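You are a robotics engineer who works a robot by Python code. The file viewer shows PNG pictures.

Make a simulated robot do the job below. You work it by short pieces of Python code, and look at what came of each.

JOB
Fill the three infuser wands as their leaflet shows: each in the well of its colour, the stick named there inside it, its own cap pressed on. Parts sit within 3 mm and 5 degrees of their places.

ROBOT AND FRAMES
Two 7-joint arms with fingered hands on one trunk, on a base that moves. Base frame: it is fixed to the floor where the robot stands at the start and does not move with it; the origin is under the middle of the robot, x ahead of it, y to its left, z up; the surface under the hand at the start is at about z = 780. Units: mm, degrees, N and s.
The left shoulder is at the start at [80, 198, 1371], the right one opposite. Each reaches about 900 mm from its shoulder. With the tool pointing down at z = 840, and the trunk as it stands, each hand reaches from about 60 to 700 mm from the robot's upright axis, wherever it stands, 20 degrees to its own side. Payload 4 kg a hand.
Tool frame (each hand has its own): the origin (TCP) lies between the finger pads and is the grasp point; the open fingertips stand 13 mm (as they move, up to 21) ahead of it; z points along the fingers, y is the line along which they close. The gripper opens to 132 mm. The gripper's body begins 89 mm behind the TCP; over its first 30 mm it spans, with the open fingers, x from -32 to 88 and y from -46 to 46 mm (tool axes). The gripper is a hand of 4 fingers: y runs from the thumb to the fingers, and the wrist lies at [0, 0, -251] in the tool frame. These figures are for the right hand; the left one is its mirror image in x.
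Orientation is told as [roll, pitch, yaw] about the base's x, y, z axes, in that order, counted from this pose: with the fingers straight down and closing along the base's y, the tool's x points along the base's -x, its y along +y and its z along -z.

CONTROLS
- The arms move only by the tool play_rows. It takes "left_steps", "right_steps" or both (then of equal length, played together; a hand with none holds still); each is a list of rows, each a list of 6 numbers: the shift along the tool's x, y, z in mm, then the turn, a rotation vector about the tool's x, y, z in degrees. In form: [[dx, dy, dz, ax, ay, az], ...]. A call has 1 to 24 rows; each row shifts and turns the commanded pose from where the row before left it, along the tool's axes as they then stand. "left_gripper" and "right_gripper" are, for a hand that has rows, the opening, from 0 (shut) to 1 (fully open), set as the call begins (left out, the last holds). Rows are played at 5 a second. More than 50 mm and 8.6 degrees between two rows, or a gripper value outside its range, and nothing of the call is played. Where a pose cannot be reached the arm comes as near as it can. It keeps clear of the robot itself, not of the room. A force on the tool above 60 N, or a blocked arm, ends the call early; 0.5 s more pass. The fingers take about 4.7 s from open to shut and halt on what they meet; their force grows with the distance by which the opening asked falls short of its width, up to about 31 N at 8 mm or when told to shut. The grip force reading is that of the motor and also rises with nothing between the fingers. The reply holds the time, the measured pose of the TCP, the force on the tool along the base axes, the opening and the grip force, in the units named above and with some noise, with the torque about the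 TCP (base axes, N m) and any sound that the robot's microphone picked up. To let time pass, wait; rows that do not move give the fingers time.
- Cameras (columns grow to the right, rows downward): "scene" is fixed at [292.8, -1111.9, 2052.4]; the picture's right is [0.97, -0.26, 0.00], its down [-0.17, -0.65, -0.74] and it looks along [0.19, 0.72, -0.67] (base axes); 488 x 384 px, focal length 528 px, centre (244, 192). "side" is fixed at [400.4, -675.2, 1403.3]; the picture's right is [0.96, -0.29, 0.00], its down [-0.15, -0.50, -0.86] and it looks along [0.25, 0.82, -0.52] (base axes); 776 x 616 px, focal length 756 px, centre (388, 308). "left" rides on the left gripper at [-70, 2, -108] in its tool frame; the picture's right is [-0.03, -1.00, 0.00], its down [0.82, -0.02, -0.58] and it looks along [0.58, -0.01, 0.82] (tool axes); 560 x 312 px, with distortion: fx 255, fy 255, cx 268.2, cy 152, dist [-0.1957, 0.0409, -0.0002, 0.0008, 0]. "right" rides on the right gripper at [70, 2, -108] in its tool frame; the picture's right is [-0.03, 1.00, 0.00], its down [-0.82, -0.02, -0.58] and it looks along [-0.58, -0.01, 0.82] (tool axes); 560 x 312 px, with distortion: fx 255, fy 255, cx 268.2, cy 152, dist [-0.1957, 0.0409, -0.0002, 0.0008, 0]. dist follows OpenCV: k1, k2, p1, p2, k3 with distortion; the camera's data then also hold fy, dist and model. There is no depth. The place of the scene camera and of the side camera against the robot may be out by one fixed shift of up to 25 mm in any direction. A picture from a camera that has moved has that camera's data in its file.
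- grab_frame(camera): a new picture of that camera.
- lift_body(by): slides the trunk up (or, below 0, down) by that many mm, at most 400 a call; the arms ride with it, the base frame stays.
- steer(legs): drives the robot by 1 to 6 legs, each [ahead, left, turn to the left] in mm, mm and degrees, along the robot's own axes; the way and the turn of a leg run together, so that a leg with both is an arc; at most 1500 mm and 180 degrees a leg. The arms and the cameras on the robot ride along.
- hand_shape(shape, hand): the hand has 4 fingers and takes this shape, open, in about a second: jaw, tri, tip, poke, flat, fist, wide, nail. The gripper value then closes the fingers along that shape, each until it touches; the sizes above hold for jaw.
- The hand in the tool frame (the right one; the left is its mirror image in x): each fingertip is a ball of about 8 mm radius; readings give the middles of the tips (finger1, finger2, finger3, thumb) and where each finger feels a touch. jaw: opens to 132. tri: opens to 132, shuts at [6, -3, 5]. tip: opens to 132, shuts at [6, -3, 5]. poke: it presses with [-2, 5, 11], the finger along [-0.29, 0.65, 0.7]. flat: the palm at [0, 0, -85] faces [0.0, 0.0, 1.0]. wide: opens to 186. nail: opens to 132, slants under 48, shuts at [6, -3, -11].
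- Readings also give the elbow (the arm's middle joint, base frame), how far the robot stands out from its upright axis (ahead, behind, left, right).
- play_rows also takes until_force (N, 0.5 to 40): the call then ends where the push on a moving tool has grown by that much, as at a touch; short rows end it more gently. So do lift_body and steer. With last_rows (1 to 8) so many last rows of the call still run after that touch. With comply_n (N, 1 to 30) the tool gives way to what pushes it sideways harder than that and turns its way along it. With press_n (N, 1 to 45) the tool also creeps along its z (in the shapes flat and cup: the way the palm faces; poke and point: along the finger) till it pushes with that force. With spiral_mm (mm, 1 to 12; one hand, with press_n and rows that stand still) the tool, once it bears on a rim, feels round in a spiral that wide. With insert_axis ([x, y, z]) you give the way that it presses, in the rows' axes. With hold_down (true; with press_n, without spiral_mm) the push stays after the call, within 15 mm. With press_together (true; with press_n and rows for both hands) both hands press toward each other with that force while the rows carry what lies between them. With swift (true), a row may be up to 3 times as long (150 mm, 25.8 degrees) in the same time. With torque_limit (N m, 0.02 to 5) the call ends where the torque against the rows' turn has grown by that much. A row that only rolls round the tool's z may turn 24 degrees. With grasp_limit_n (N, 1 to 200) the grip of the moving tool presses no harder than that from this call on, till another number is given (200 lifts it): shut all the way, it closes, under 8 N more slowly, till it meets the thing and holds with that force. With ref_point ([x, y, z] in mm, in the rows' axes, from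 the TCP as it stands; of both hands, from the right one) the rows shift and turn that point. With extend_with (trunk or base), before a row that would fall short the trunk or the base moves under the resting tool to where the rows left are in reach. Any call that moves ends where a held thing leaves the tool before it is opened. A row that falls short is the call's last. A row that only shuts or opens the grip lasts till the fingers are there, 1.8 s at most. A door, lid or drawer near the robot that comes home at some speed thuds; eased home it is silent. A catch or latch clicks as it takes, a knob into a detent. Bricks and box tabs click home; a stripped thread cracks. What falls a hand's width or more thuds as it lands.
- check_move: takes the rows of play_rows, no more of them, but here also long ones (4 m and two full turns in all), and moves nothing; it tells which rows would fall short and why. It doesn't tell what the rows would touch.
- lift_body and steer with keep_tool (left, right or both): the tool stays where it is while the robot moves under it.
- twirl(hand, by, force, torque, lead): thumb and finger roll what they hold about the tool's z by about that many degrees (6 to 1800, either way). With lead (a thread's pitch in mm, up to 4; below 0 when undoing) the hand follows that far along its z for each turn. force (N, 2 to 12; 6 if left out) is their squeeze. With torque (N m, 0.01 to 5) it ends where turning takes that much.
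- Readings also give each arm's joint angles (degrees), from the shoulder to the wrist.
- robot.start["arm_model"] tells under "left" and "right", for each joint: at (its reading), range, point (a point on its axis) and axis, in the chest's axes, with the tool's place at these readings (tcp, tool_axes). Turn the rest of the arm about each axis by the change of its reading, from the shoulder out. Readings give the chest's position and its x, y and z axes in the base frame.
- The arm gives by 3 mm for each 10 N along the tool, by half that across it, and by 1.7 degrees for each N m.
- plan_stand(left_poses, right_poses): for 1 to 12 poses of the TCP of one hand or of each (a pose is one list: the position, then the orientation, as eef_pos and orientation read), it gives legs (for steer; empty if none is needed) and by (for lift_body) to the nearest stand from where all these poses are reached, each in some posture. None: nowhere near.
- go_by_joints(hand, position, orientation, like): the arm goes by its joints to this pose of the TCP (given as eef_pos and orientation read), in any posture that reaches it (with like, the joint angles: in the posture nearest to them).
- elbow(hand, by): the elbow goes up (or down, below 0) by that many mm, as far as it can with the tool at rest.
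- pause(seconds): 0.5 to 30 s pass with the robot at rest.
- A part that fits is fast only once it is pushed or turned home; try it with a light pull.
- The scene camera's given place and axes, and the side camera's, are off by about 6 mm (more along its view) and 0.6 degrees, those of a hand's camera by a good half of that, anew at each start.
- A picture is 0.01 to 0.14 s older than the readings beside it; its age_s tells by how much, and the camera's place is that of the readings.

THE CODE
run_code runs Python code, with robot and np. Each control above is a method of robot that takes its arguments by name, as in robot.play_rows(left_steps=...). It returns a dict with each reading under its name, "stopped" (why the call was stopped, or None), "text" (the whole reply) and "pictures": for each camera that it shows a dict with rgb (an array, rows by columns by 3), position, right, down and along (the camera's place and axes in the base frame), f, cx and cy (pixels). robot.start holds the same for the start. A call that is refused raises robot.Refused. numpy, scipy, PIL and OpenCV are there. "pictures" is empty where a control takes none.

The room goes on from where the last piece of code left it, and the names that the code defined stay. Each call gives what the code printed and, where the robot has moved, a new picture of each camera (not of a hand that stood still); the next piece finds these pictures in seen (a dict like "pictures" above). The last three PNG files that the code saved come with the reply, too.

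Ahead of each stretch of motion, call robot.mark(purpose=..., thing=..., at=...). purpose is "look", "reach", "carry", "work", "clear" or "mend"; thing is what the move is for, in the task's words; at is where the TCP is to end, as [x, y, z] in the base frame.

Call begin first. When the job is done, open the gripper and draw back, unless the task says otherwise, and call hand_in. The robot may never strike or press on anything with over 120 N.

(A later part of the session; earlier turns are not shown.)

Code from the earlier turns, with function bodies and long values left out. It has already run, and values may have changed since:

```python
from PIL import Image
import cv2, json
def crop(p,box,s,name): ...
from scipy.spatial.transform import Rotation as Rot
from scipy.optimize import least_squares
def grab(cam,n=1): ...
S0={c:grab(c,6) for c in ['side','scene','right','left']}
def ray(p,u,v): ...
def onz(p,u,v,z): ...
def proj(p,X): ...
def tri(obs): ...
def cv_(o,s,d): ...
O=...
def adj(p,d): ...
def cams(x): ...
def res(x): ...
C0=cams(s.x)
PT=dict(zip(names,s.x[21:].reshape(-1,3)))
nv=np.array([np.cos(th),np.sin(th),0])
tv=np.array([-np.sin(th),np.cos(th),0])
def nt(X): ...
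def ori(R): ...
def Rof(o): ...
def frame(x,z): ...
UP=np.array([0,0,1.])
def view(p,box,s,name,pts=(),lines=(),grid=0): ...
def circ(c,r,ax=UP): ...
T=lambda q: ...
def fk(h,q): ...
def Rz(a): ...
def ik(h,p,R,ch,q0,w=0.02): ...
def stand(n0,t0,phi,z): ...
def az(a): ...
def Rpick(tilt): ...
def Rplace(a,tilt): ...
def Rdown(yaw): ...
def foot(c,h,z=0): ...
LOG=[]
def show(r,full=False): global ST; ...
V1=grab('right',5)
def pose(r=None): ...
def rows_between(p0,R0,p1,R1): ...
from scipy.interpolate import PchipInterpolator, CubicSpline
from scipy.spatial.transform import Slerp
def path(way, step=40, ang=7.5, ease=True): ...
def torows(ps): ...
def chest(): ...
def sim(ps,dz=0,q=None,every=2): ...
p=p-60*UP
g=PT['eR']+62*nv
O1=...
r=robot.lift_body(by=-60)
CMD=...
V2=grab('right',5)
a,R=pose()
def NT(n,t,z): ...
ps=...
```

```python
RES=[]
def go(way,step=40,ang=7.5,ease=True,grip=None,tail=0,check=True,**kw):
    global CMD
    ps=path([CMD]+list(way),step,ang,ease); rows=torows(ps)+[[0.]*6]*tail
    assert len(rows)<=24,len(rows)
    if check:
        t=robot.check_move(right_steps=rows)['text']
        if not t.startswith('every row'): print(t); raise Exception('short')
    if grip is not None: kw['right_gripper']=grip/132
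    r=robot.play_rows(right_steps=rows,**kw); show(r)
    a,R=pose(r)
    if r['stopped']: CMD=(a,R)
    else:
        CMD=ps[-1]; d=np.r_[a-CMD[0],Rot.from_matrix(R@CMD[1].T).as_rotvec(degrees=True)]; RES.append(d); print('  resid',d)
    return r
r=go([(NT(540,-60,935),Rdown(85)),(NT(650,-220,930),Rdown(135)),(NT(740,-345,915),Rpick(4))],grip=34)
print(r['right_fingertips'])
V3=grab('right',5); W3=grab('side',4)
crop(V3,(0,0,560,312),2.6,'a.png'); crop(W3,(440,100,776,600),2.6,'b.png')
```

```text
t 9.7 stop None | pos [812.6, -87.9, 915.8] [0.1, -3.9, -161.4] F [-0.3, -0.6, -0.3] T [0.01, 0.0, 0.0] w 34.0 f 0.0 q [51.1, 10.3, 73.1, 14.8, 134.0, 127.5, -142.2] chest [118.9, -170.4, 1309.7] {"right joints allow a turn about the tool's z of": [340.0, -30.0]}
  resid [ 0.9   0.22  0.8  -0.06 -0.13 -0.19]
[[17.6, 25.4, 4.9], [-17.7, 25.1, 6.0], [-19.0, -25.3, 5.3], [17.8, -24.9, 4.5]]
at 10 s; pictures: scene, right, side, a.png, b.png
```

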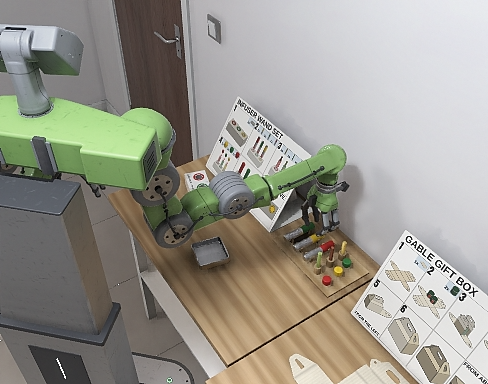

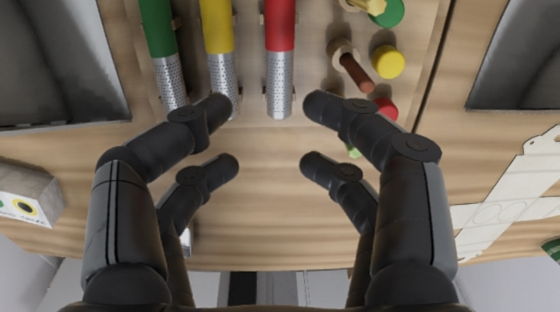

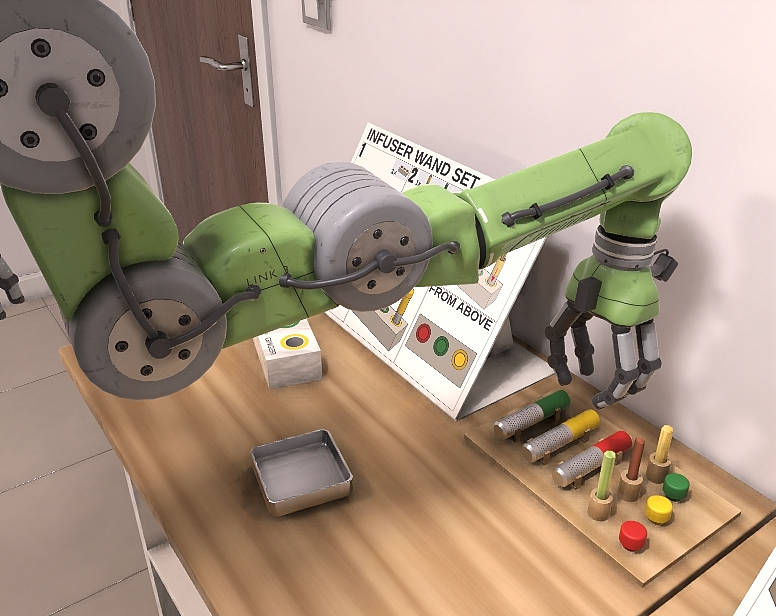

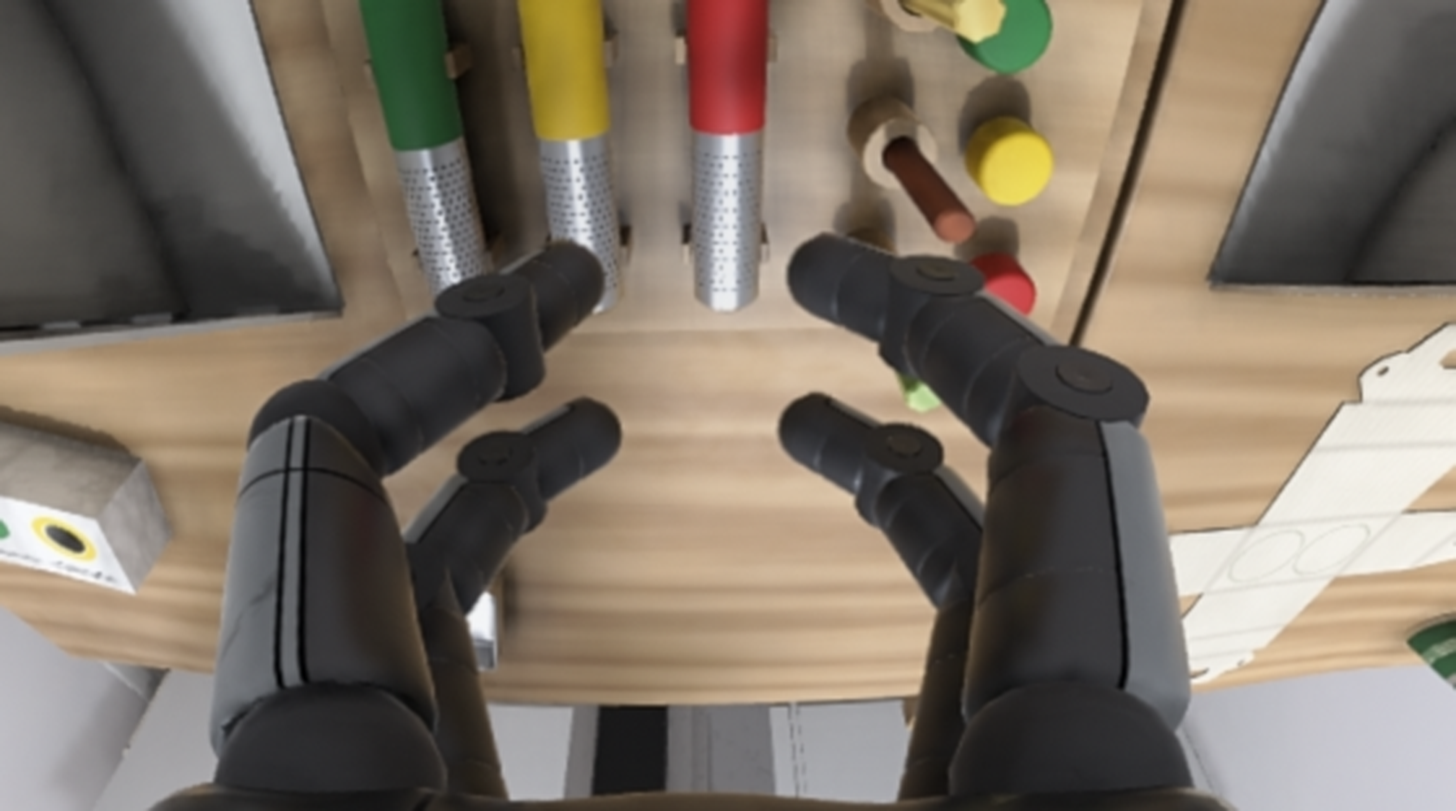

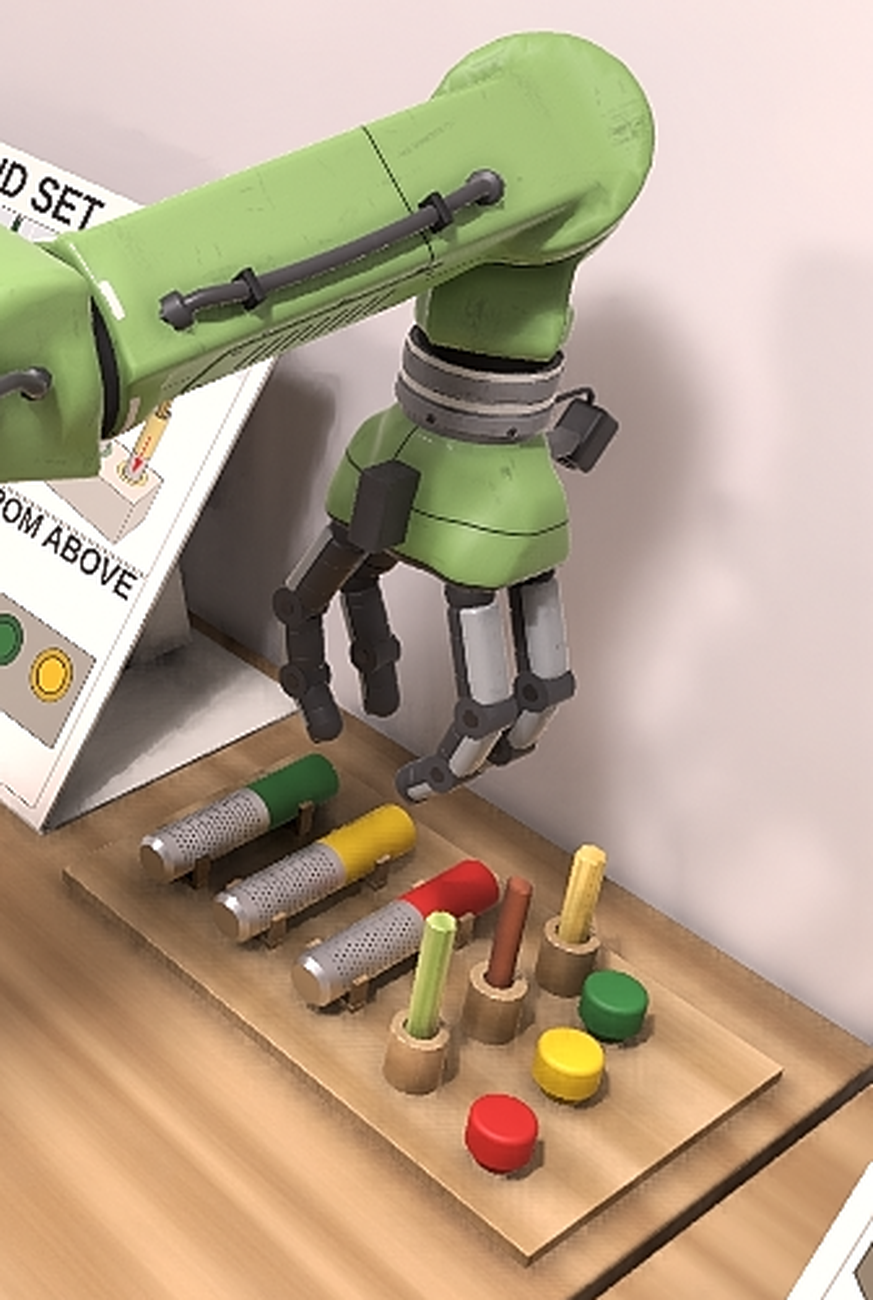

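```python
TC={'position':np.array([70,2,-109.3]),'right':np.array([-.0246,.9997,-.0006]),'along':np.array([-.5775,-.0137,.8163]),'f':255.,'fy':255.,'cx':268.2,'cy':152.,'dist':V3['dist']}
TC['along']/=np.linalg.norm(TC['along']); TC['right']-=TC['along']*(TC['right']@TC['along']); TC['right']/=np.linalg.norm(TC['right']); TC['down']=np.cross(TC['along'],TC['right'])
def onplane(p,u,v,n,c):
    o,d=ray(p,u,v); n=np.array(n,float); return o+d*(c-o@n)/(d@n)
for u,v,x in[(1083,373,28),(1148,395,28),(1015,372,28),(935,271,27),(985,280,27),(888,270,27),(483,292,27),(903,443,-9),(492,454,-9)]: print(onplane(TC,u/2.6,v/2.6,[1,0,0],x))
print(CMD[1].T@(V3['position']-CMD[0]))
tc=dict(TC,rgb=V3['rgb'])
view(tc,(180,70,380,200),7,'a.png',lines=[circ(q,8,np.array(q)-TC['position']) for q in ST['right_fingertips']])
crop(V3,(130,0,430,140),5,'b.png')
crop(V2,(180,140,320,280),8,'c.png')
```

```text
[ 28.    47.58 -46.95]
[ 28.    54.01 -51.78]
[ 28.    38.68 -46.51]
[ 27.    38.16 -16.23]
[ 27.    45.28 -19.39]
[ 27.    30.64 -15.87]
[ 27.   -31.55 -20.26]
[ -9.    38.86 -14.59]
[ -9.   -38.74 -15.52]
[  70.33    0.67 -108.57]
at 10 s; pictures: a.png, b.png, c.png
```

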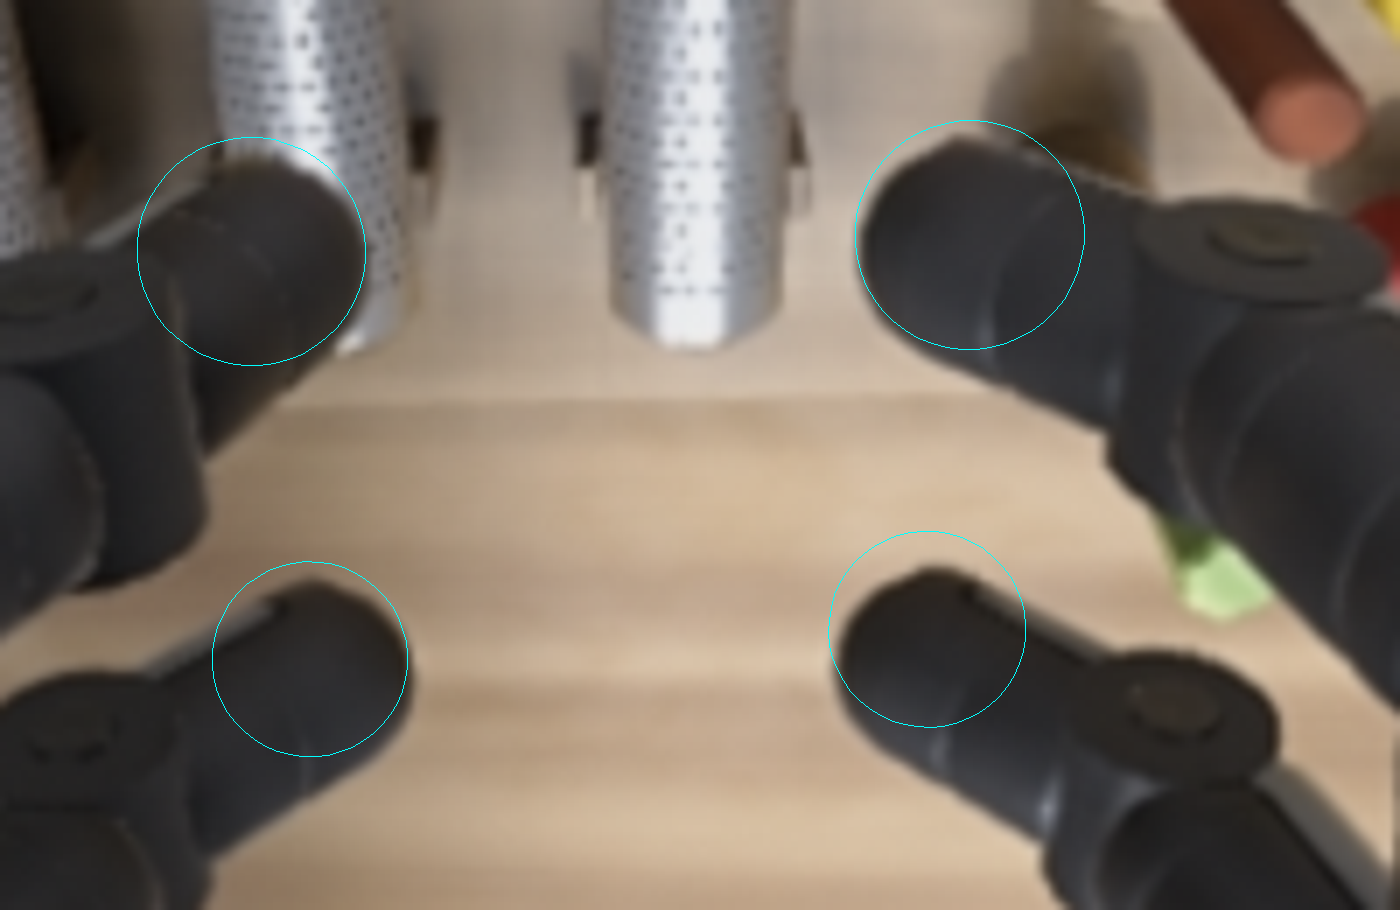

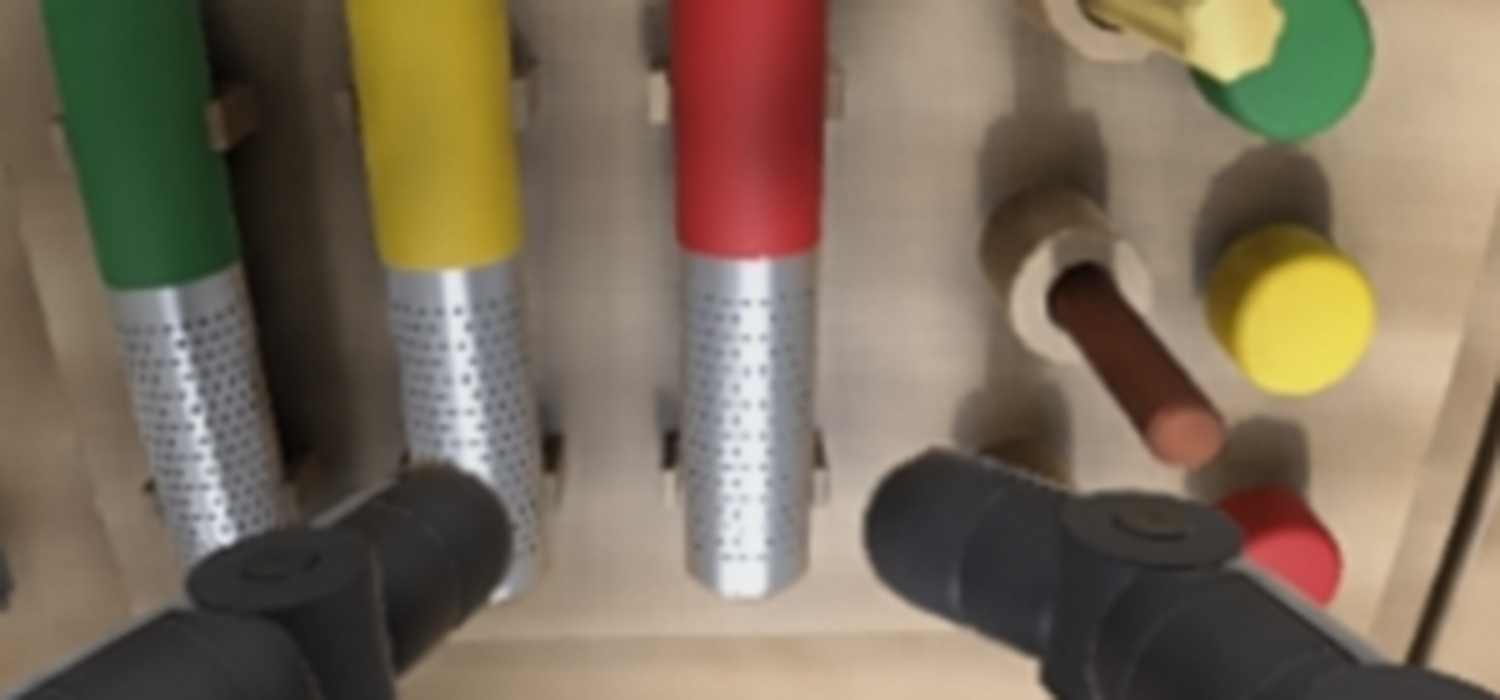

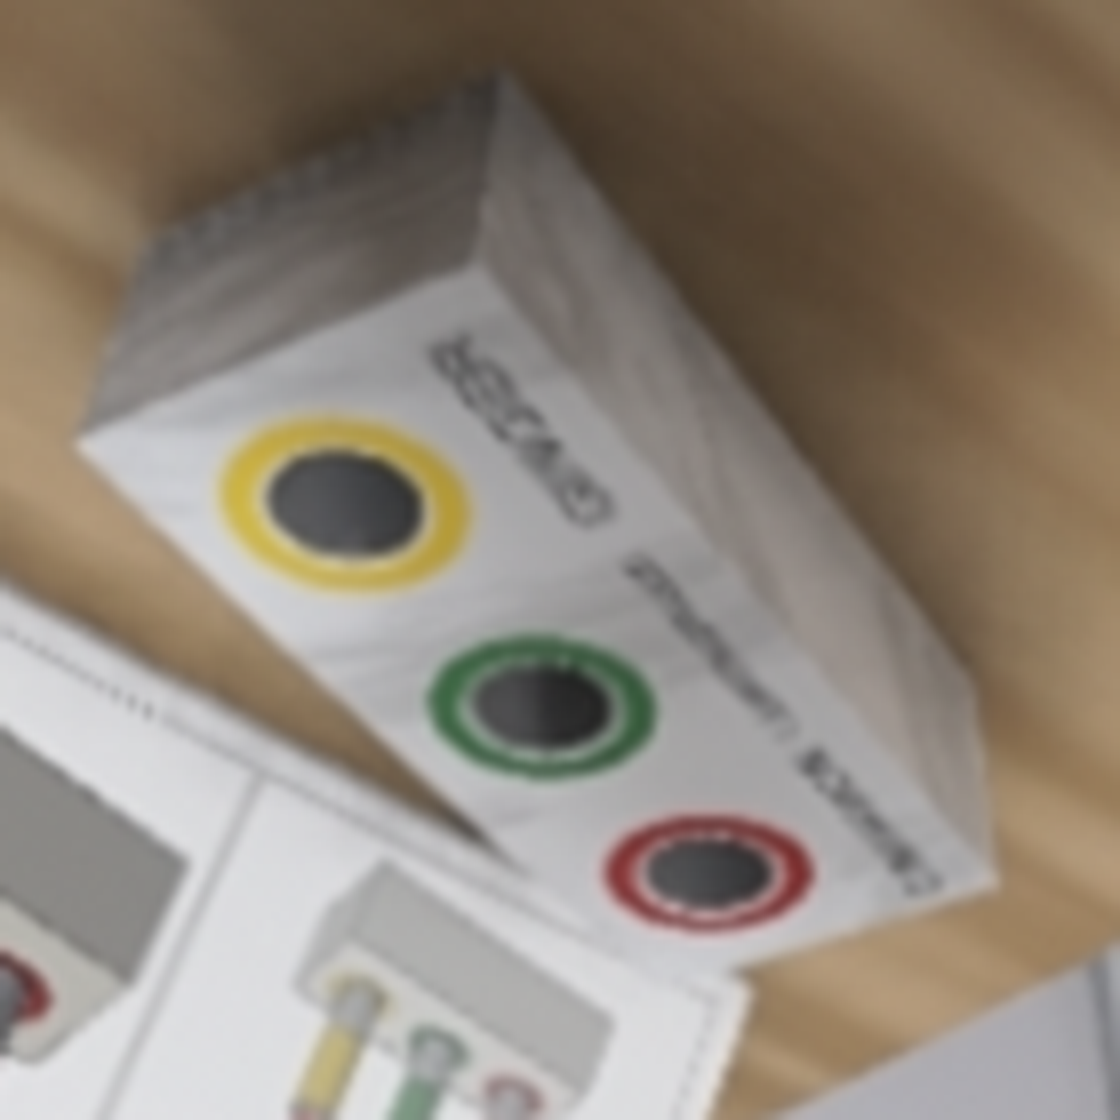

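```python
HV=[] # hand views: (pos,R,obs)
def campose(V,r):
    a,R=pose(r); return (a+V['position']-R@TC['position'])/2,R
ob=dict(O['right']); ob.pop('t2')
HV.append((*campose(S0['right'],robot.start),ob))
HV.append((*campose(V1,LOG[0]),O1))
HV.append((*campose(V2,LOG[1]),cv_((180,140),8,dict(wY=(345,503),wG=(542,706),wR=(709,873),t4=(479,264),t3=(77,443),t1=(998,884),u4=(505,64),l4=(752,988)))))
HV.append((*campose(V3,ST),{**cv_((130,0),5,dict(sR=(1187,436),cY=(1303,327),sY=(1233,28))),**cv_((0,0),2.6,dict(l3=(343,314),wY=(65,539),t4=(134,592),t3=(100,517))),**cv_((180,70),7,dict(sG=(1224,586)))}))
FO={'side':dict(O['side']),'scene':dict(O['scene'])}
FT=[(0,[18.4,-74.2,4.9],np.array([381,1127])/2.5+[0,40]),(0,[-17.4,-74.2,4.2],np.array([501,1103])/2.5+[0,40]),
    (3,[17.8,-24.9,4.5],np.array([381,699])/2.6+[440,100]),(3,[-19,-25.3,5.3],np.array([323,724])/2.6+[440,100]),(3,[-17.7,25.1,6],np.array([414,783])/2.6+[440,100])]
HT=[([18,-25,5],(255,266)),([18,25,5],(973,250)),([-18,-25,5],(317,681)),([-18,25,5],(937,666))]
def hcam(p,R,tc,rgb=None):
    q=dict(tc); q['position']=p+R@tc['position']
    for k in['right','down','along']: q[k]=R@tc[k]
    q['rgb']=rgb; return q
def bundle():
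    global C0,PT,TCa,HC
    allo=[h[2] for h in HV]+list(FO.values())
    names=[n for n in sorted(set().union(*map(set,allo))) if sum(n in o for o in allo)>1 and n in PT]
    nh=len(HV); k0=21+6*nh
    def un(x):
        sh=np.r_[x[18:21],0,0,0]; tc=adj(TC,x[12:18])
        hp=[(h[0]+x[21+6*i:24+6*i],Rot.from_rotvec(np.radians(x[24+6*i:27+6*i])).as_matrix()@h[1]) for i,h in enumerate(HV)]
        return {'side':adj(S0['side'],x[:6]+sh),'scene':adj(S0['scene'],x[6:12]+sh)},tc,hp,dict(zip(names,x[k0:].reshape(-1,3)))
    def res(x):
        C,tc,hp,X=un(x); r=[]
        for c,o in [(C[k],FO[k]) for k in FO]+[(hcam(*hp[i],tc),HV[i][2]) for i in range(nh)]:
            ns=[n for n in o if n in X]; sg=np.array([.25 if n[0]=='w' else .5 for n in ns])[:,None]
            r+=list(((proj(c,[X[n] for n in ns])-[o[n] for n in ns])/sg).ravel())
        for i,q,uv in FT: r+=list((proj(C['side'],hp[i][0]+hp[i][1]@q)-uv)/1.)
        for q,uv in HT: r+=list((proj(tc,q)-(np.array(uv)/7+[180,70]))/[.7,1.5])
        r+=list(x[:21]/np.array([4]*3+[.4]*3+[4]*3+[.4]*3+[2]*3+[.25]*3+[12]*3))
        r+=list(x[21:k0]/np.array(([.7]*3+[.08]*3)*nh))
        r+=[(X[n][2]-X['u4'][2])/1.5 for n in['u3','l5']]+[(X['u4'][2]-780)/4]
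        r+=[(X[n][2]-X['wG'][2])/.2 for n in['wR','wY','t1','t2','t3','t4']]+[(X[n][2]-X['b0'][2])/.3 for n in['b1','b2']]+[(X[n][2]-X['cY'][2])/.3 for n in['cR','cG']]+[(X[n][2]-X['eY'][2])/.3 for n in['eR','eG']]
        return np.array(r)
    s=least_squares(res,np.r_[np.zeros(k0),np.array([PT[n] for n in names]).ravel()],loss='soft_l1',f_scale=1.5)
    C0,TCa,hp,X=un(s.x); PT.update(X); HC=[hcam(*h,TCa) for h in hp]
    print(s.cost,len(s.fun),s.x[:21]); print(s.x[21:k0].reshape(-1,6))
    for n in names: print(n,PT[n],nt(PT[n]))
bundle()
c=HC[3]; zz=PT['eY'][2]
for nm,u,v in[('Y l',350,20),('Y r',508,20),('Y l',380,255),('Y r',523,250),('Ys l',390,300),('Ys r',522,300),('Ys l',408,440),('Ys r',537,440),('R l',673,20),('R r',829,20),('Rs l',686,560),('Rs r',808,560),('Gl',45,20),('Gr',203,20),('Gs l',172,540),('Gs r',284,510),('post',659,70),('post',659,122),('post',672,470),('post',672,505),('postY',520,78),('postY',522,128),('postG',215,100),('postG',222,150)]:
    print(nm,nt(onz(c,130+u/5,v/5,zz)))
```

```text
46.164852411654955 264 [-1.29  0.58  2.78 -0.16  0.22  0.24  1.29  0.33 -1.23 -0.14 -0.23 -0.4   1.08 -0.47  1.16  0.06  0.12 -0.14 -0.03  9.19 15.76]
[[-0.24  0.05 -0.37 -0.03  0.    0.02]
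 [ 0.33 -0.79 -0.42 -0.02  0.03 -0.02]
 [-0.09  0.71  0.45  0.02 -0.01  0.04]
 [ 0.01 -0.03  0.24 -0.01 -0.   -0.02]]
b0 [702.32   7.67 786.4 ] [ 667.32 -219.08  786.4 ]
b1 [ 790.82 -255.93  786.4 ] [ 666.15 -497.13  786.4 ]
b2 [ 949.79 -203.6   786.41] [ 833.51 -498.82  786.41]
cG [ 889.22 -162.48  811.83] [ 789.41 -440.38  811.83]
cR [ 803.13 -210.35  811.83] [ 692.5  -457.95  811.83]
cY [ 850.56 -186.57  811.83] [ 745.05 -450.72  811.83]
eG [737.5  -17.76 802.63] [ 692.43 -254.49  802.63]
eR [ 769.56 -111.11  802.52] [ 692.7  -353.19  802.52]
eY [753.58 -65.16 802.59] [ 692.37 -304.54  802.59]
l2 [ 845.46   87.83 1043.69] [ 828.66 -189.32 1043.69]
l3 [704.25  40.47 784.77] [ 679.72 -188.64  784.77]
l4 [572.19 438.85 784.19] [683.09 231.04 784.19]
l5 [885.04 100.94 781.73] [ 870.35 -189.66  781.73]
sG [ 793.92 -160.62  875.57] [ 699.8  -407.9   875.57]
sR [ 841.92 -145.37  869.08] [ 750.15 -408.94  869.08]
sY [ 889.15 -129.41  861.84] [ 800.01 -409.05  861.84]
t1 [478.71 359.31 829.7 ] [568.96 185.87 829.7 ]
t2 [554.   360.61 829.7 ] [640.65 162.84 829.7 ]
t3 [557.86 182.43 829.61] [586.89  -7.08 829.61]
t4 [483.1  181.23 829.64] [515.73  15.87 829.64]
u3 [557.61 181.55 781.52] [586.37  -7.83 781.52]
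u4 [482.58 180.32 781.72] [514.95  15.18 781.72]
wG [526.3  270.92 829.7 ] [585.53  86.86 829.7 ]
wR [524.79 328.87 829.73] [602.78 142.21 829.73]
wY [527.57 213.06 829.79] [568.09  31.68 829.79]
Y l [ 795.21 -292.31  802.59]
Y r [ 793.32 -317.34  802.59]
Y l [ 756.27 -291.93  802.59]
Y r [ 755.7  -316.56  802.59]
Ys l [ 748.16 -292.52  802.59]
Ys r [ 746.88 -315.59  802.59]
Ys l [ 721.37 -291.9   802.59]
Ys r [ 720.26 -315.83  802.59]
R l [ 792.14 -343.07  802.59]
R r [ 791.74 -367.36  802.59]
Rs l [ 693.96 -342.42  802.59]
Rs r [ 693.37 -366.13  802.59]
Gl [ 801.29 -241.29  802.59]
Gr [ 797.72 -268.3   802.59]
Gs l [ 702.87 -240.88  802.59]
Gs r [ 708.12 -265.36  802.59]
post [ 784.43 -340.62  802.59]
post [ 776.16 -340.32  802.59]
post [ 713.31 -340.36  802.59]
post [ 706.01 -340.11  802.59]
postY [ 784.16 -318.5   802.59]
postY [ 776.14 -318.16  802.59]
postG [ 784.76 -267.97  802.59]
postG [ 776.43 -267.61  802.59]
at 10 s; pictures: none, as the robot has not moved
```

```python
print('post',[nt(tri([(C0['side'],485+a/8,380+b/8),(HC[3],130+u/5,v/5)])[0]) for a,b,u,v in[(820,402,521,103),(580,236,218,125),(1075,580,835,95),(748,772,820,485)]])
def vline(p,u,v):
    o,d=ray(p,u,v); return nt(o)[:2],nt(d)[:2]
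def isect(a,b):
    s=np.linalg.solve(np.c_[a[1],-b[1]],b[0]-a[0]); return a[0]+s[0]*a[1]
print('door',isect(vline(C0['side'],274,270),vline(HC[1],322,240)),isect(vline(C0['scene'],191,150),vline(HC[1],322,240)))
print('back edge',nt(onz(C0['side'],775,508,781)),nt(onz(C0['side'],569,370,781)))
L=[]
for k in 'GYR':
    e=PT['e'+k]
    L+=[circ(e,9.5,nv),circ(e+64*nv,12.3,nv),circ(e+112*nv,12.3,nv)]
view(C0['side'],(485,380,645,500),8,'a.png',lines=L)
crop(V1,(270,200,400,312),7,'b.png')
# rectify leaflet
src=np.float32([(367.5,122),(559.5,208.5),(456.3,420),(297,288.8)]); W,H=1400,1000
M=cv2.getPerspectiveTransform(src,np.float32([(0,0),(W,0),(W,H),(0,H)]))
Image.fromarray(cv2.warpPerspective(S0['side']['rgb'],M,(W,H),flags=cv2.INTER_CUBIC)).save('c.png')
```

```text
post [array([ 780.65, -318.56,  805.71]), array([ 780.97, -268.34,  805.1 ]), array([ 780.48, -368.08,  805.86]), array([ 710.96, -367.3 ,  805.74])]
door [879.19 716.61] [860.08 687.15]
back edge [ 874.91 -515.8   781.  ] [ 884.04 -196.27  781.  ]
at 10 s; pictures: a.png, b.png, c.png
```

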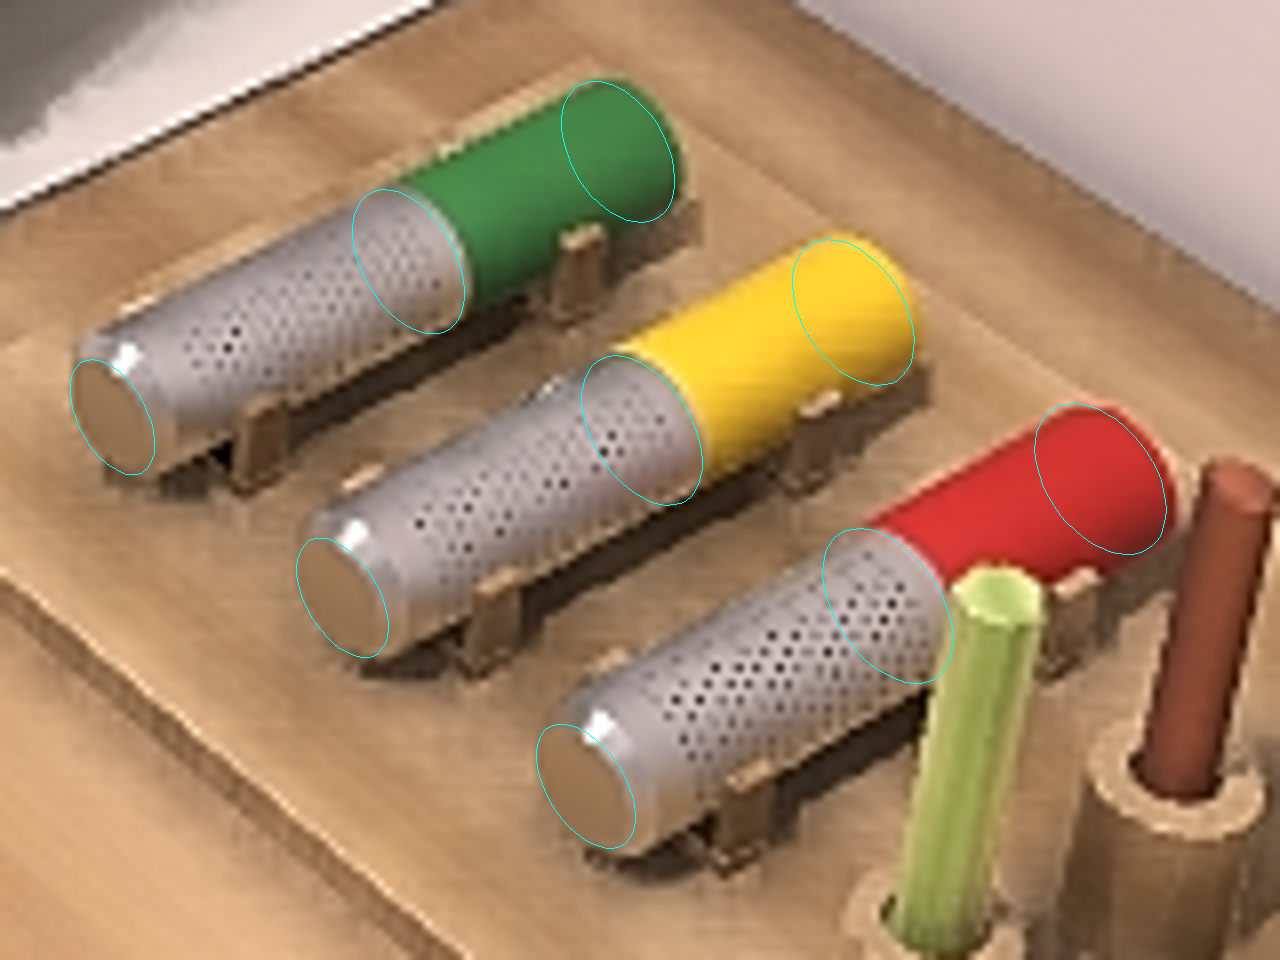

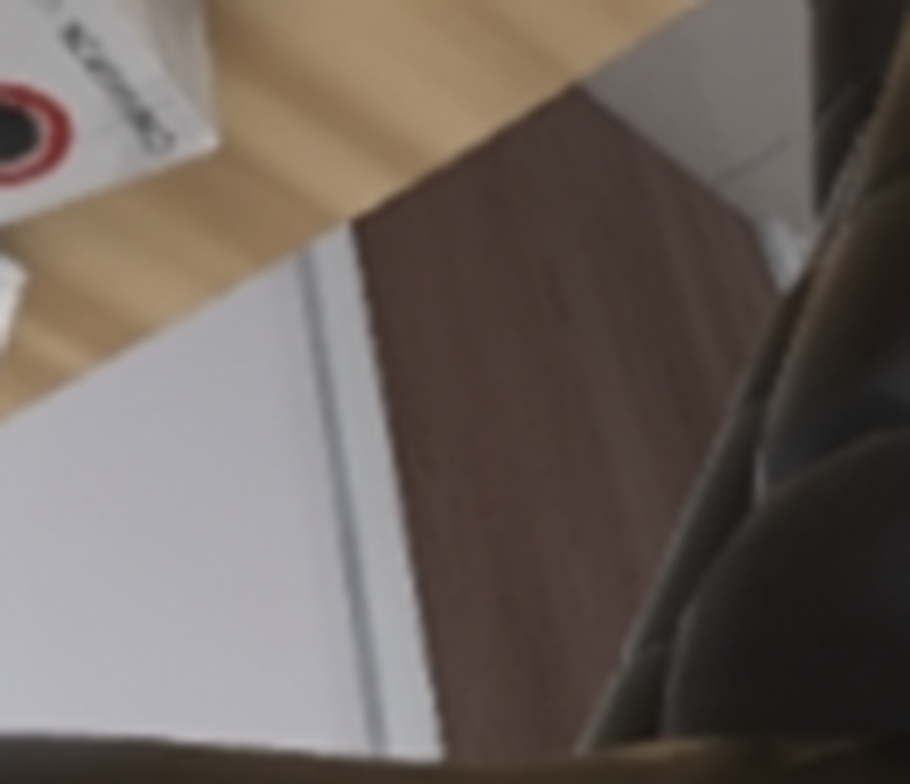

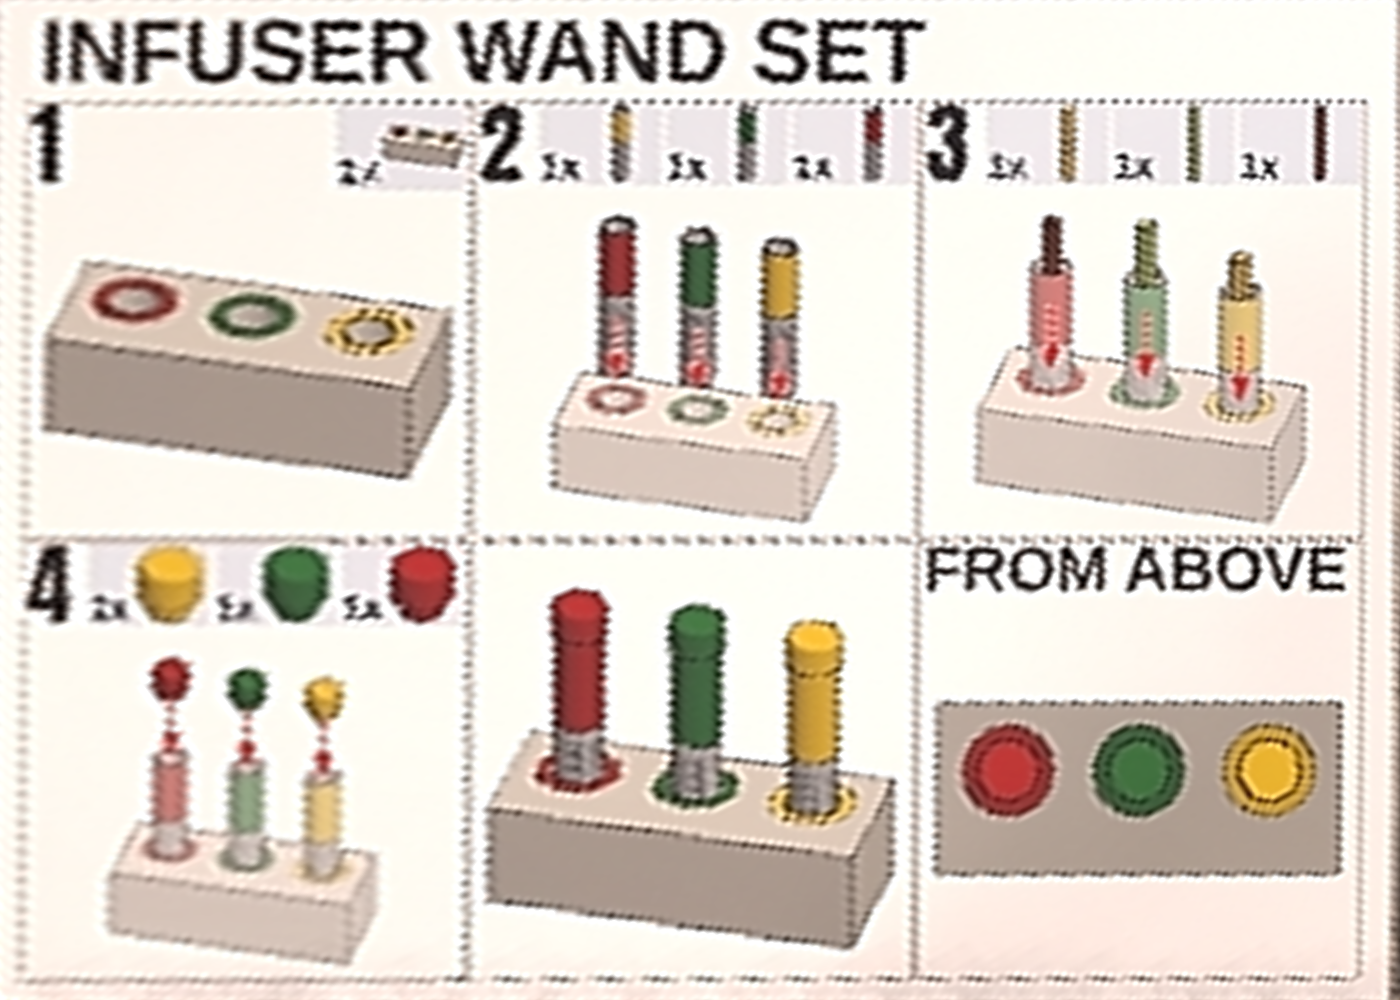

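```python
print([nt(onz(HC[1],270+u/7,200+v/7,0)) for u,v in[(580,85),(750,215)]])
print([nt(onz(C0['side'],485+u/8,380+v/8,781.5)) for u,v in[(795,0),(1280,312)]])
def Rot_(ax,a): return Rot.from_rotvec(np.array(ax,float)*np.radians(a)).as_matrix()
gY=NT(778,-304.4,807.5); RgY=Rpick(-2)
def wellpose(k,a,h,tilt=-2): # h: height of wand bottom above stand top
    R=Rplace(a,tilt); return PT['w'+k]+(85.5+h)*UP-5*R[:,2],R
def tiltpose(a,pitch): return frame(UP*np.cos(np.radians(pitch))+az(a)*np.sin(np.radians(pitch)),az(a)*np.cos(np.radians(pitch))-UP*np.sin(np.radians(pitch)))
def chk(way):
    print(robot.check_move(right_steps=torows([CMD]+way))['text'].split('\n')[0])
for k,a in[('Y',35),('Y',20),('G',2),('R',2)]:
    way=[(gY,RgY),(NT(770,-304,850),RgY),(NT(715,-215,925),tiltpose(22,65)),(NT(640,-60,960),tiltpose((20+a)/2,30)),wellpose(k,a,15),wellpose(k,a,-40)]
    chk(way)
    if a==20: sim(path([CMD]+way))
```

```text
[array([ 903.62, 1186.92,    0.  ]), array([ 901.75, 1506.03,    0.  ])]
[array([ 883.17, -225.78,  781.5 ]), array([ 882.75, -329.93,  781.5 ])]
every row is in reach
every row is in reach
0 [ 740. -345.  915.] cam [ 841. -345. 1033.] wr [ 758. -345. 1166.] el [ 452. -310. 1160.] [  51.   11.   73.   15.  134.  127. -142.] 0.0
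2 [ 769. -317.  828.] cam [ 864. -317.  952.] wr [ 774. -317. 1080.] el [ 470. -299. 1124.] [  48.   17.   53.   19.  145.  109. -128.] 0.0
4 [ 776. -305.  818.] cam [ 865. -305.  946.] wr [ 768. -305. 1069.] el [ 464. -294. 1114.] [  46.   15.   52.   22.  147.  104. -125.] 0.0
6 [ 751. -281.  887.] cam [ 818. -279. 1027.] wr [ 703. -282. 1133.] el [ 397. -285. 1105.] [  44.   -8.   73.   37.  144.  111. -127.] 0.0
8 [ 715. -214.  925.] cam [ 745. -213. 1078.] wr [ 608. -220. 1153.] el [ 314. -275. 1080.] [  34.  -31.   79.   62.  145.  103. -115.] 0.0
10 [ 683. -148.  946.] cam [ 675. -148. 1102.] wr [ 523. -154. 1139.] el [ 255. -284. 1061.] [ 18. -43.  74.  80. 138.  89. -93.] 0.0
12 [652. -81. 959.] cam [ 605.  -82. 1107.] wr [ 448.  -86. 1105.] el [ 237. -301. 1046.] [ -1. -44.  66.  86. 119.  80. -67.] 0.0
14 [614. -26. 957.] cam [ 530.  -27. 1089.] wr [ 379.  -31. 1047.] el [ 242. -305. 1030.] [-19. -39.  57.  83.  94.  81. -43.] 0.0
16 [572.  22. 943.] cam [ 457.   20. 1049.] wr [322.  17. 970.] el [ 253. -279. 1013.] [-33. -28.  46.  71.  69.  90. -27.] 0.0
18 [563.  32. 899.] cam [435.  29. 988.] wr [312.  26. 891.] el [ 258. -255. 1001.] [-35. -18.  36.  58.  57.  94. -13.] 0.0
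19 [563.  32. 875.] cam [435.  29. 964.] wr [312.  26. 866.] el [ 259. -247.  998.] [-35. -15.  32.  54.  56.  95.  -9.] 0.0
every row is in reach
right hand would fall short: row 6 (row 6: the arm is stretched; short by 43.0 mm and 0.0 degrees; the last pose is in reach with the trunk moved by -150.0 mm; with extend_with the robot looks for a place from which the rows are in reach)
at 10 s; pictures: scene, side
```

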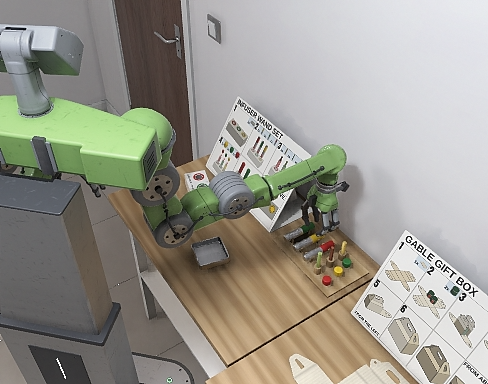

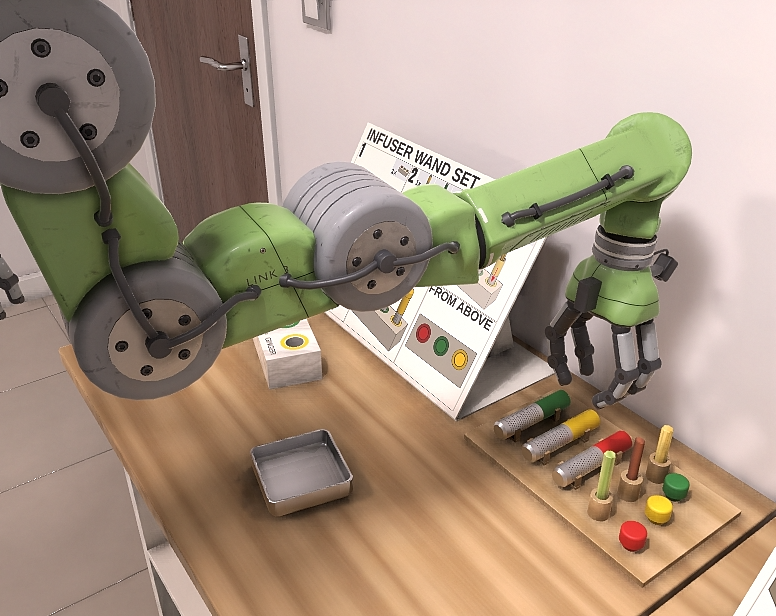

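```python
robot.mark(purpose='reach',thing='yellow infuser wand',at=list(map(float,gY)))
CMD=(CMD[0]+0.5*RES[-1][:3],Rot.from_rotvec(np.radians(0.7*RES[-1][3:])).as_matrix()@CMD[1])
RgY=Rpick(1.5)
r=go([(NT(772,-307,875),RgY),(gY+32*UP,RgY)],step=25,grip=30)
def hv(n=4):
    V=grab('right',n); c=hcam(*CMD,TCa,V['rgb']); print('  cam resid',V['position']-CMD[0]-CMD[1]@TC['position']); return c
def wandlines(e,a):
    R=frame(np.cross(a,[.01,.02,1]) if abs(a[2])<.9 else CMD[1][:,1],a)
    return [circ(e,9.5,a),circ(e+64*a,12.3,a),circ(e+114*a,12.3,a)]+[np.linspace(e+s*12.3*R[:,0],e+s*12.3*R[:,0]+114*a,10) for s in(-1,1)]
V4=hv()
view(V4,(130,0,430,200),5,'a.png',lines=sum([wandlines(NT(692.5,t,802.5),nv) for t in(-254.4,-304.4,-354.4)],[]),pts=[NT(n,-304.4+s*14,805.5) for n in(776.5,784.5) for s in(-1,1)])
```

```text
t 11.2 stop None | pos [835.9, -39.5, 839.8] [-0.1, -1.8, -161.0] F [0.0, 0.3, 1.2] T [-0.01, 0.0, -0.01] w 30.5 f 0.1 q [46.7, 19.9, 50.9, 18.8, 144.0, 111.2, -128.9] chest [119.1, -170.1, 1309.7] {"right joints allow a turn about the tool's z of": [310.0, -40.0]}
  resid [ 1.31 -2.06  0.3  -0.    0.32  0.2 ]
  cam resid [ 0.21 -0.94 -1.53]
at 11 s; pictures: scene, right, side, a.png
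```

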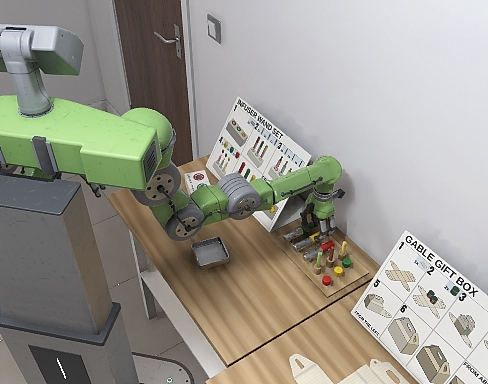

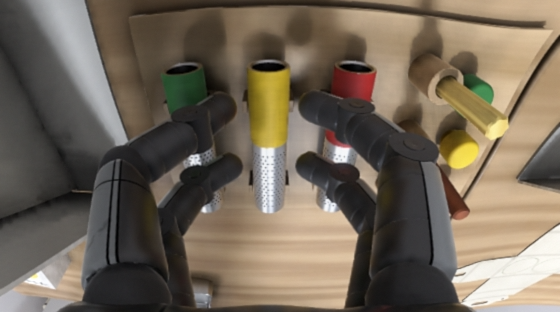

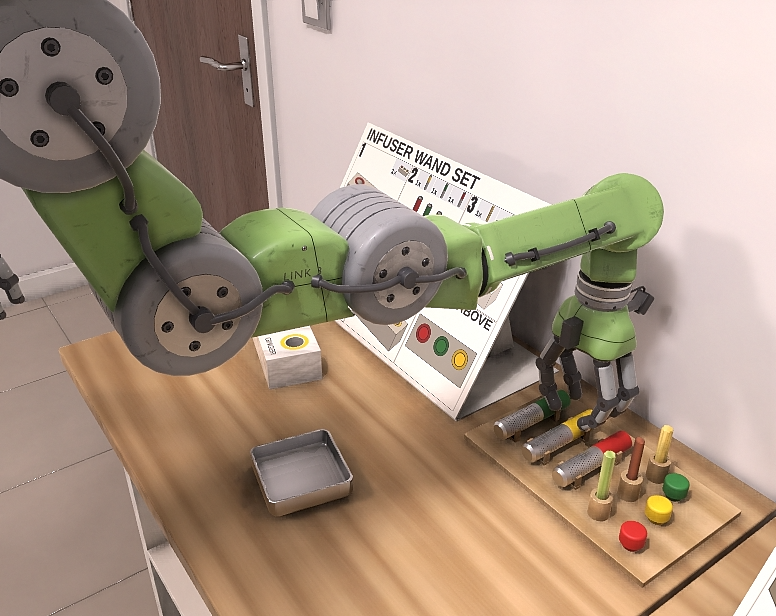

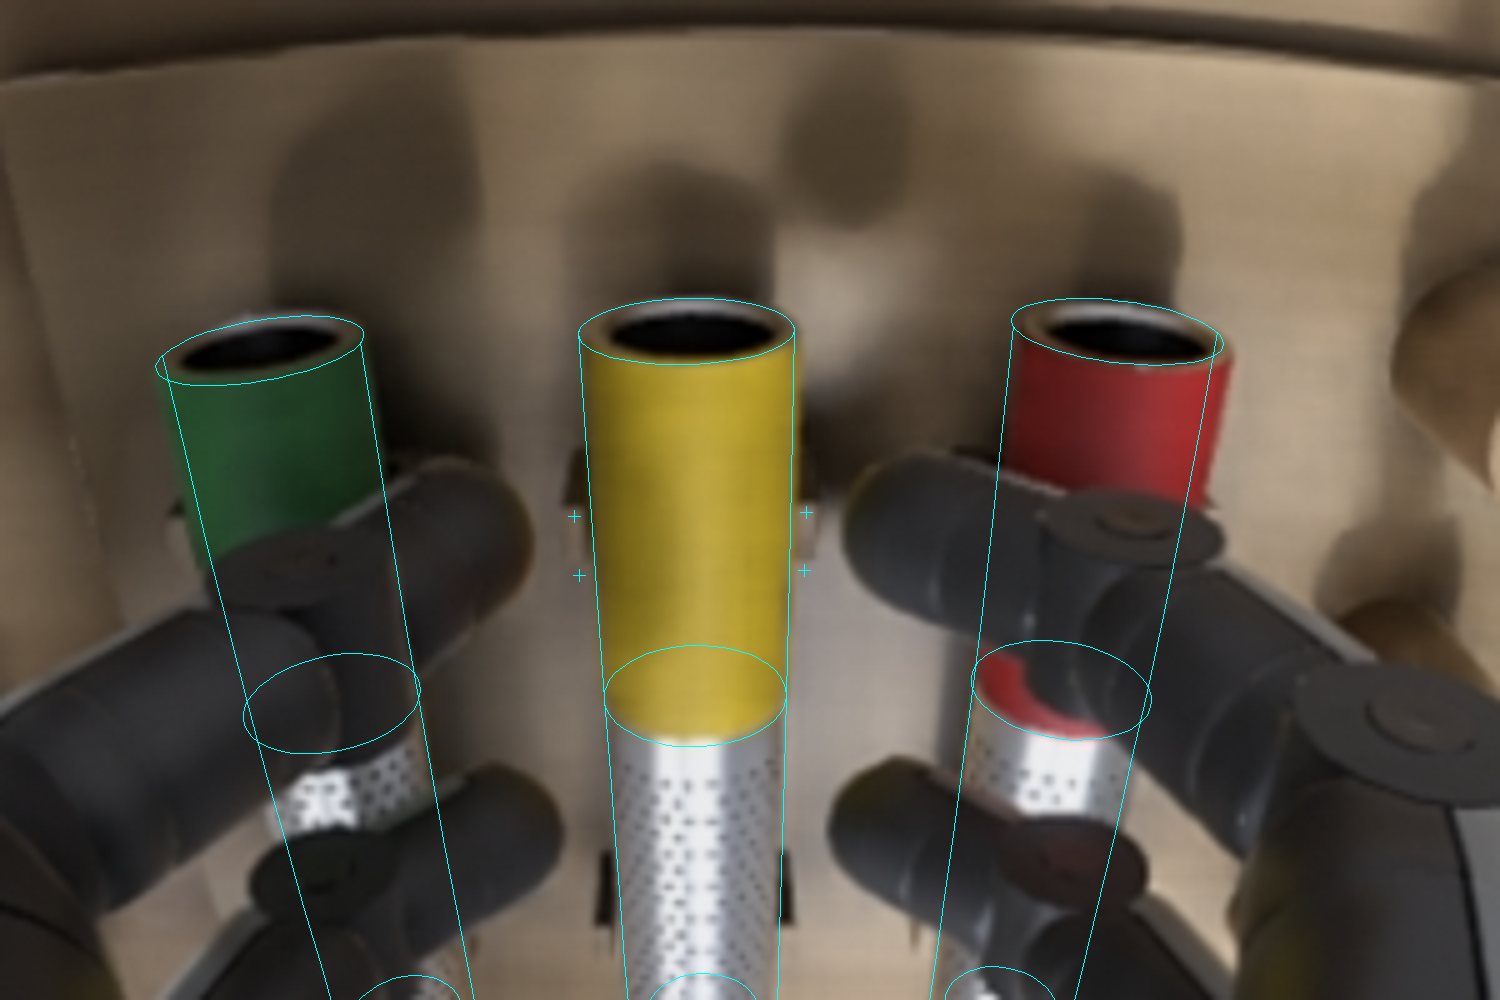

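```python
gY=NT(779,-304.7,807.3)
r=go([(gY,RgY)],step=8,until_force=6,check=False)
if not r['stopped']:
    r=robot.play_rows(right_steps=[[0.]*6]*3,right_gripper=0.0,grasp_limit_n=20); show(r,True)
V5=hv()
view(V5,(130,40,430,260),5,'a.png',lines=sum([wandlines(NT(692.5,t,802.5),nv) for t in(-254.4,-304.4,-354.4)],[]))
```

```text
t 13.1 stop None | pos [833.6, -37.7, 809.5] [-0.3, -1.6, -161.0] F [0.4, 0.3, 3.0] T [0.0, 0.02, 0.03] w 30.4 f 0.0 q [46.6, 22.0, 44.6, 19.2, 146.8, 105.7, -126.0] chest [118.5, -170.4, 1309.7] {'right_touch': [[17.6, 44.3, -3.6], [-17.6, 43.8, -4.4], [-17.4, -44.3, -3.7], None], "right joints allow a turn about the tool's z of": [300.0, -50.0]}
  resid [-2.03 -0.3   2.2   0.25  0.19  0.19]
time_s: 14.6
left_eef_pos: [124.6, 219.4, 970.0]
left_orientation: [0.1, 0.0, 63.1]
left_wrist_force: [0.5, 0.4, 0.7]
left_mean force: [0.09, 0.16, -0.2]
left_torque: [-0.04, -0.02, -0.01]
left_grip_width: 132.0
left_finger_force: 0.1
left_shape: jaw
left_fingertips: [[-17.8, 73.8, 4.7], [18.2, 74.4, 4.6], [17.6, -74.0, 5.3], [-18.0, -73.9, 4.2]]
left_joint angles: [-5.6, -59.2, 95.0, 82.6, 104.8, 165.0, -159.6]
left_elbow: [-31.9, -21.8, 1109.2]
right_eef_pos: [834.6, -37.7, 808.2]
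right_orientation: [-0.2, -1.7, -161.0]
right_wrist_force: [-0.1, 0.6, -0.5]
right_mean force: [0.0, -0.08, 0.82]
right_torque: [-0.03, -0.03, -0.01]
right_grip_width: 20.7
right_finger_force: 20.0
right_shape: jaw
right_fingertips: [[17.5, 15.6, 4.2], [-18.0, 16.5, 3.8], [-17.5, -15.5, 3.3], [18.3, -15.1, 4.2]]
right_touch: [[18.4, 10.4, 3.1], [-17.8, 11.3, 2.5], [-17.7, -10.2, 3.2], [18.2, -10.9, 2.2]]
right_joint angles: [46.6, 21.8, 44.5, 19.3, 146.8, 105.6, -126.0]
right_elbow: [551.6, -123.7, 1119.7]
right joints allow a turn about the tool's z of: [300.0, -50.0]
trunk travel left (down, up): [-720.0, 120.0]
robot x, y, heading: [114.1, -172.7, 63.1]
stands out: [519.0, 275.0, 275.0, 657.0]
chest position: [119.0, -170.2, 1309.7]
chest axes: [[0.4533, 0.8914, -0.0015], [-0.8914, 0.4533, 0.0012], [0.0017, 0.0008, 1.0]]
  cam resid [ 0.97 -0.08 -0.53]
at 15 s; pictures: scene, right, side, a.png
```

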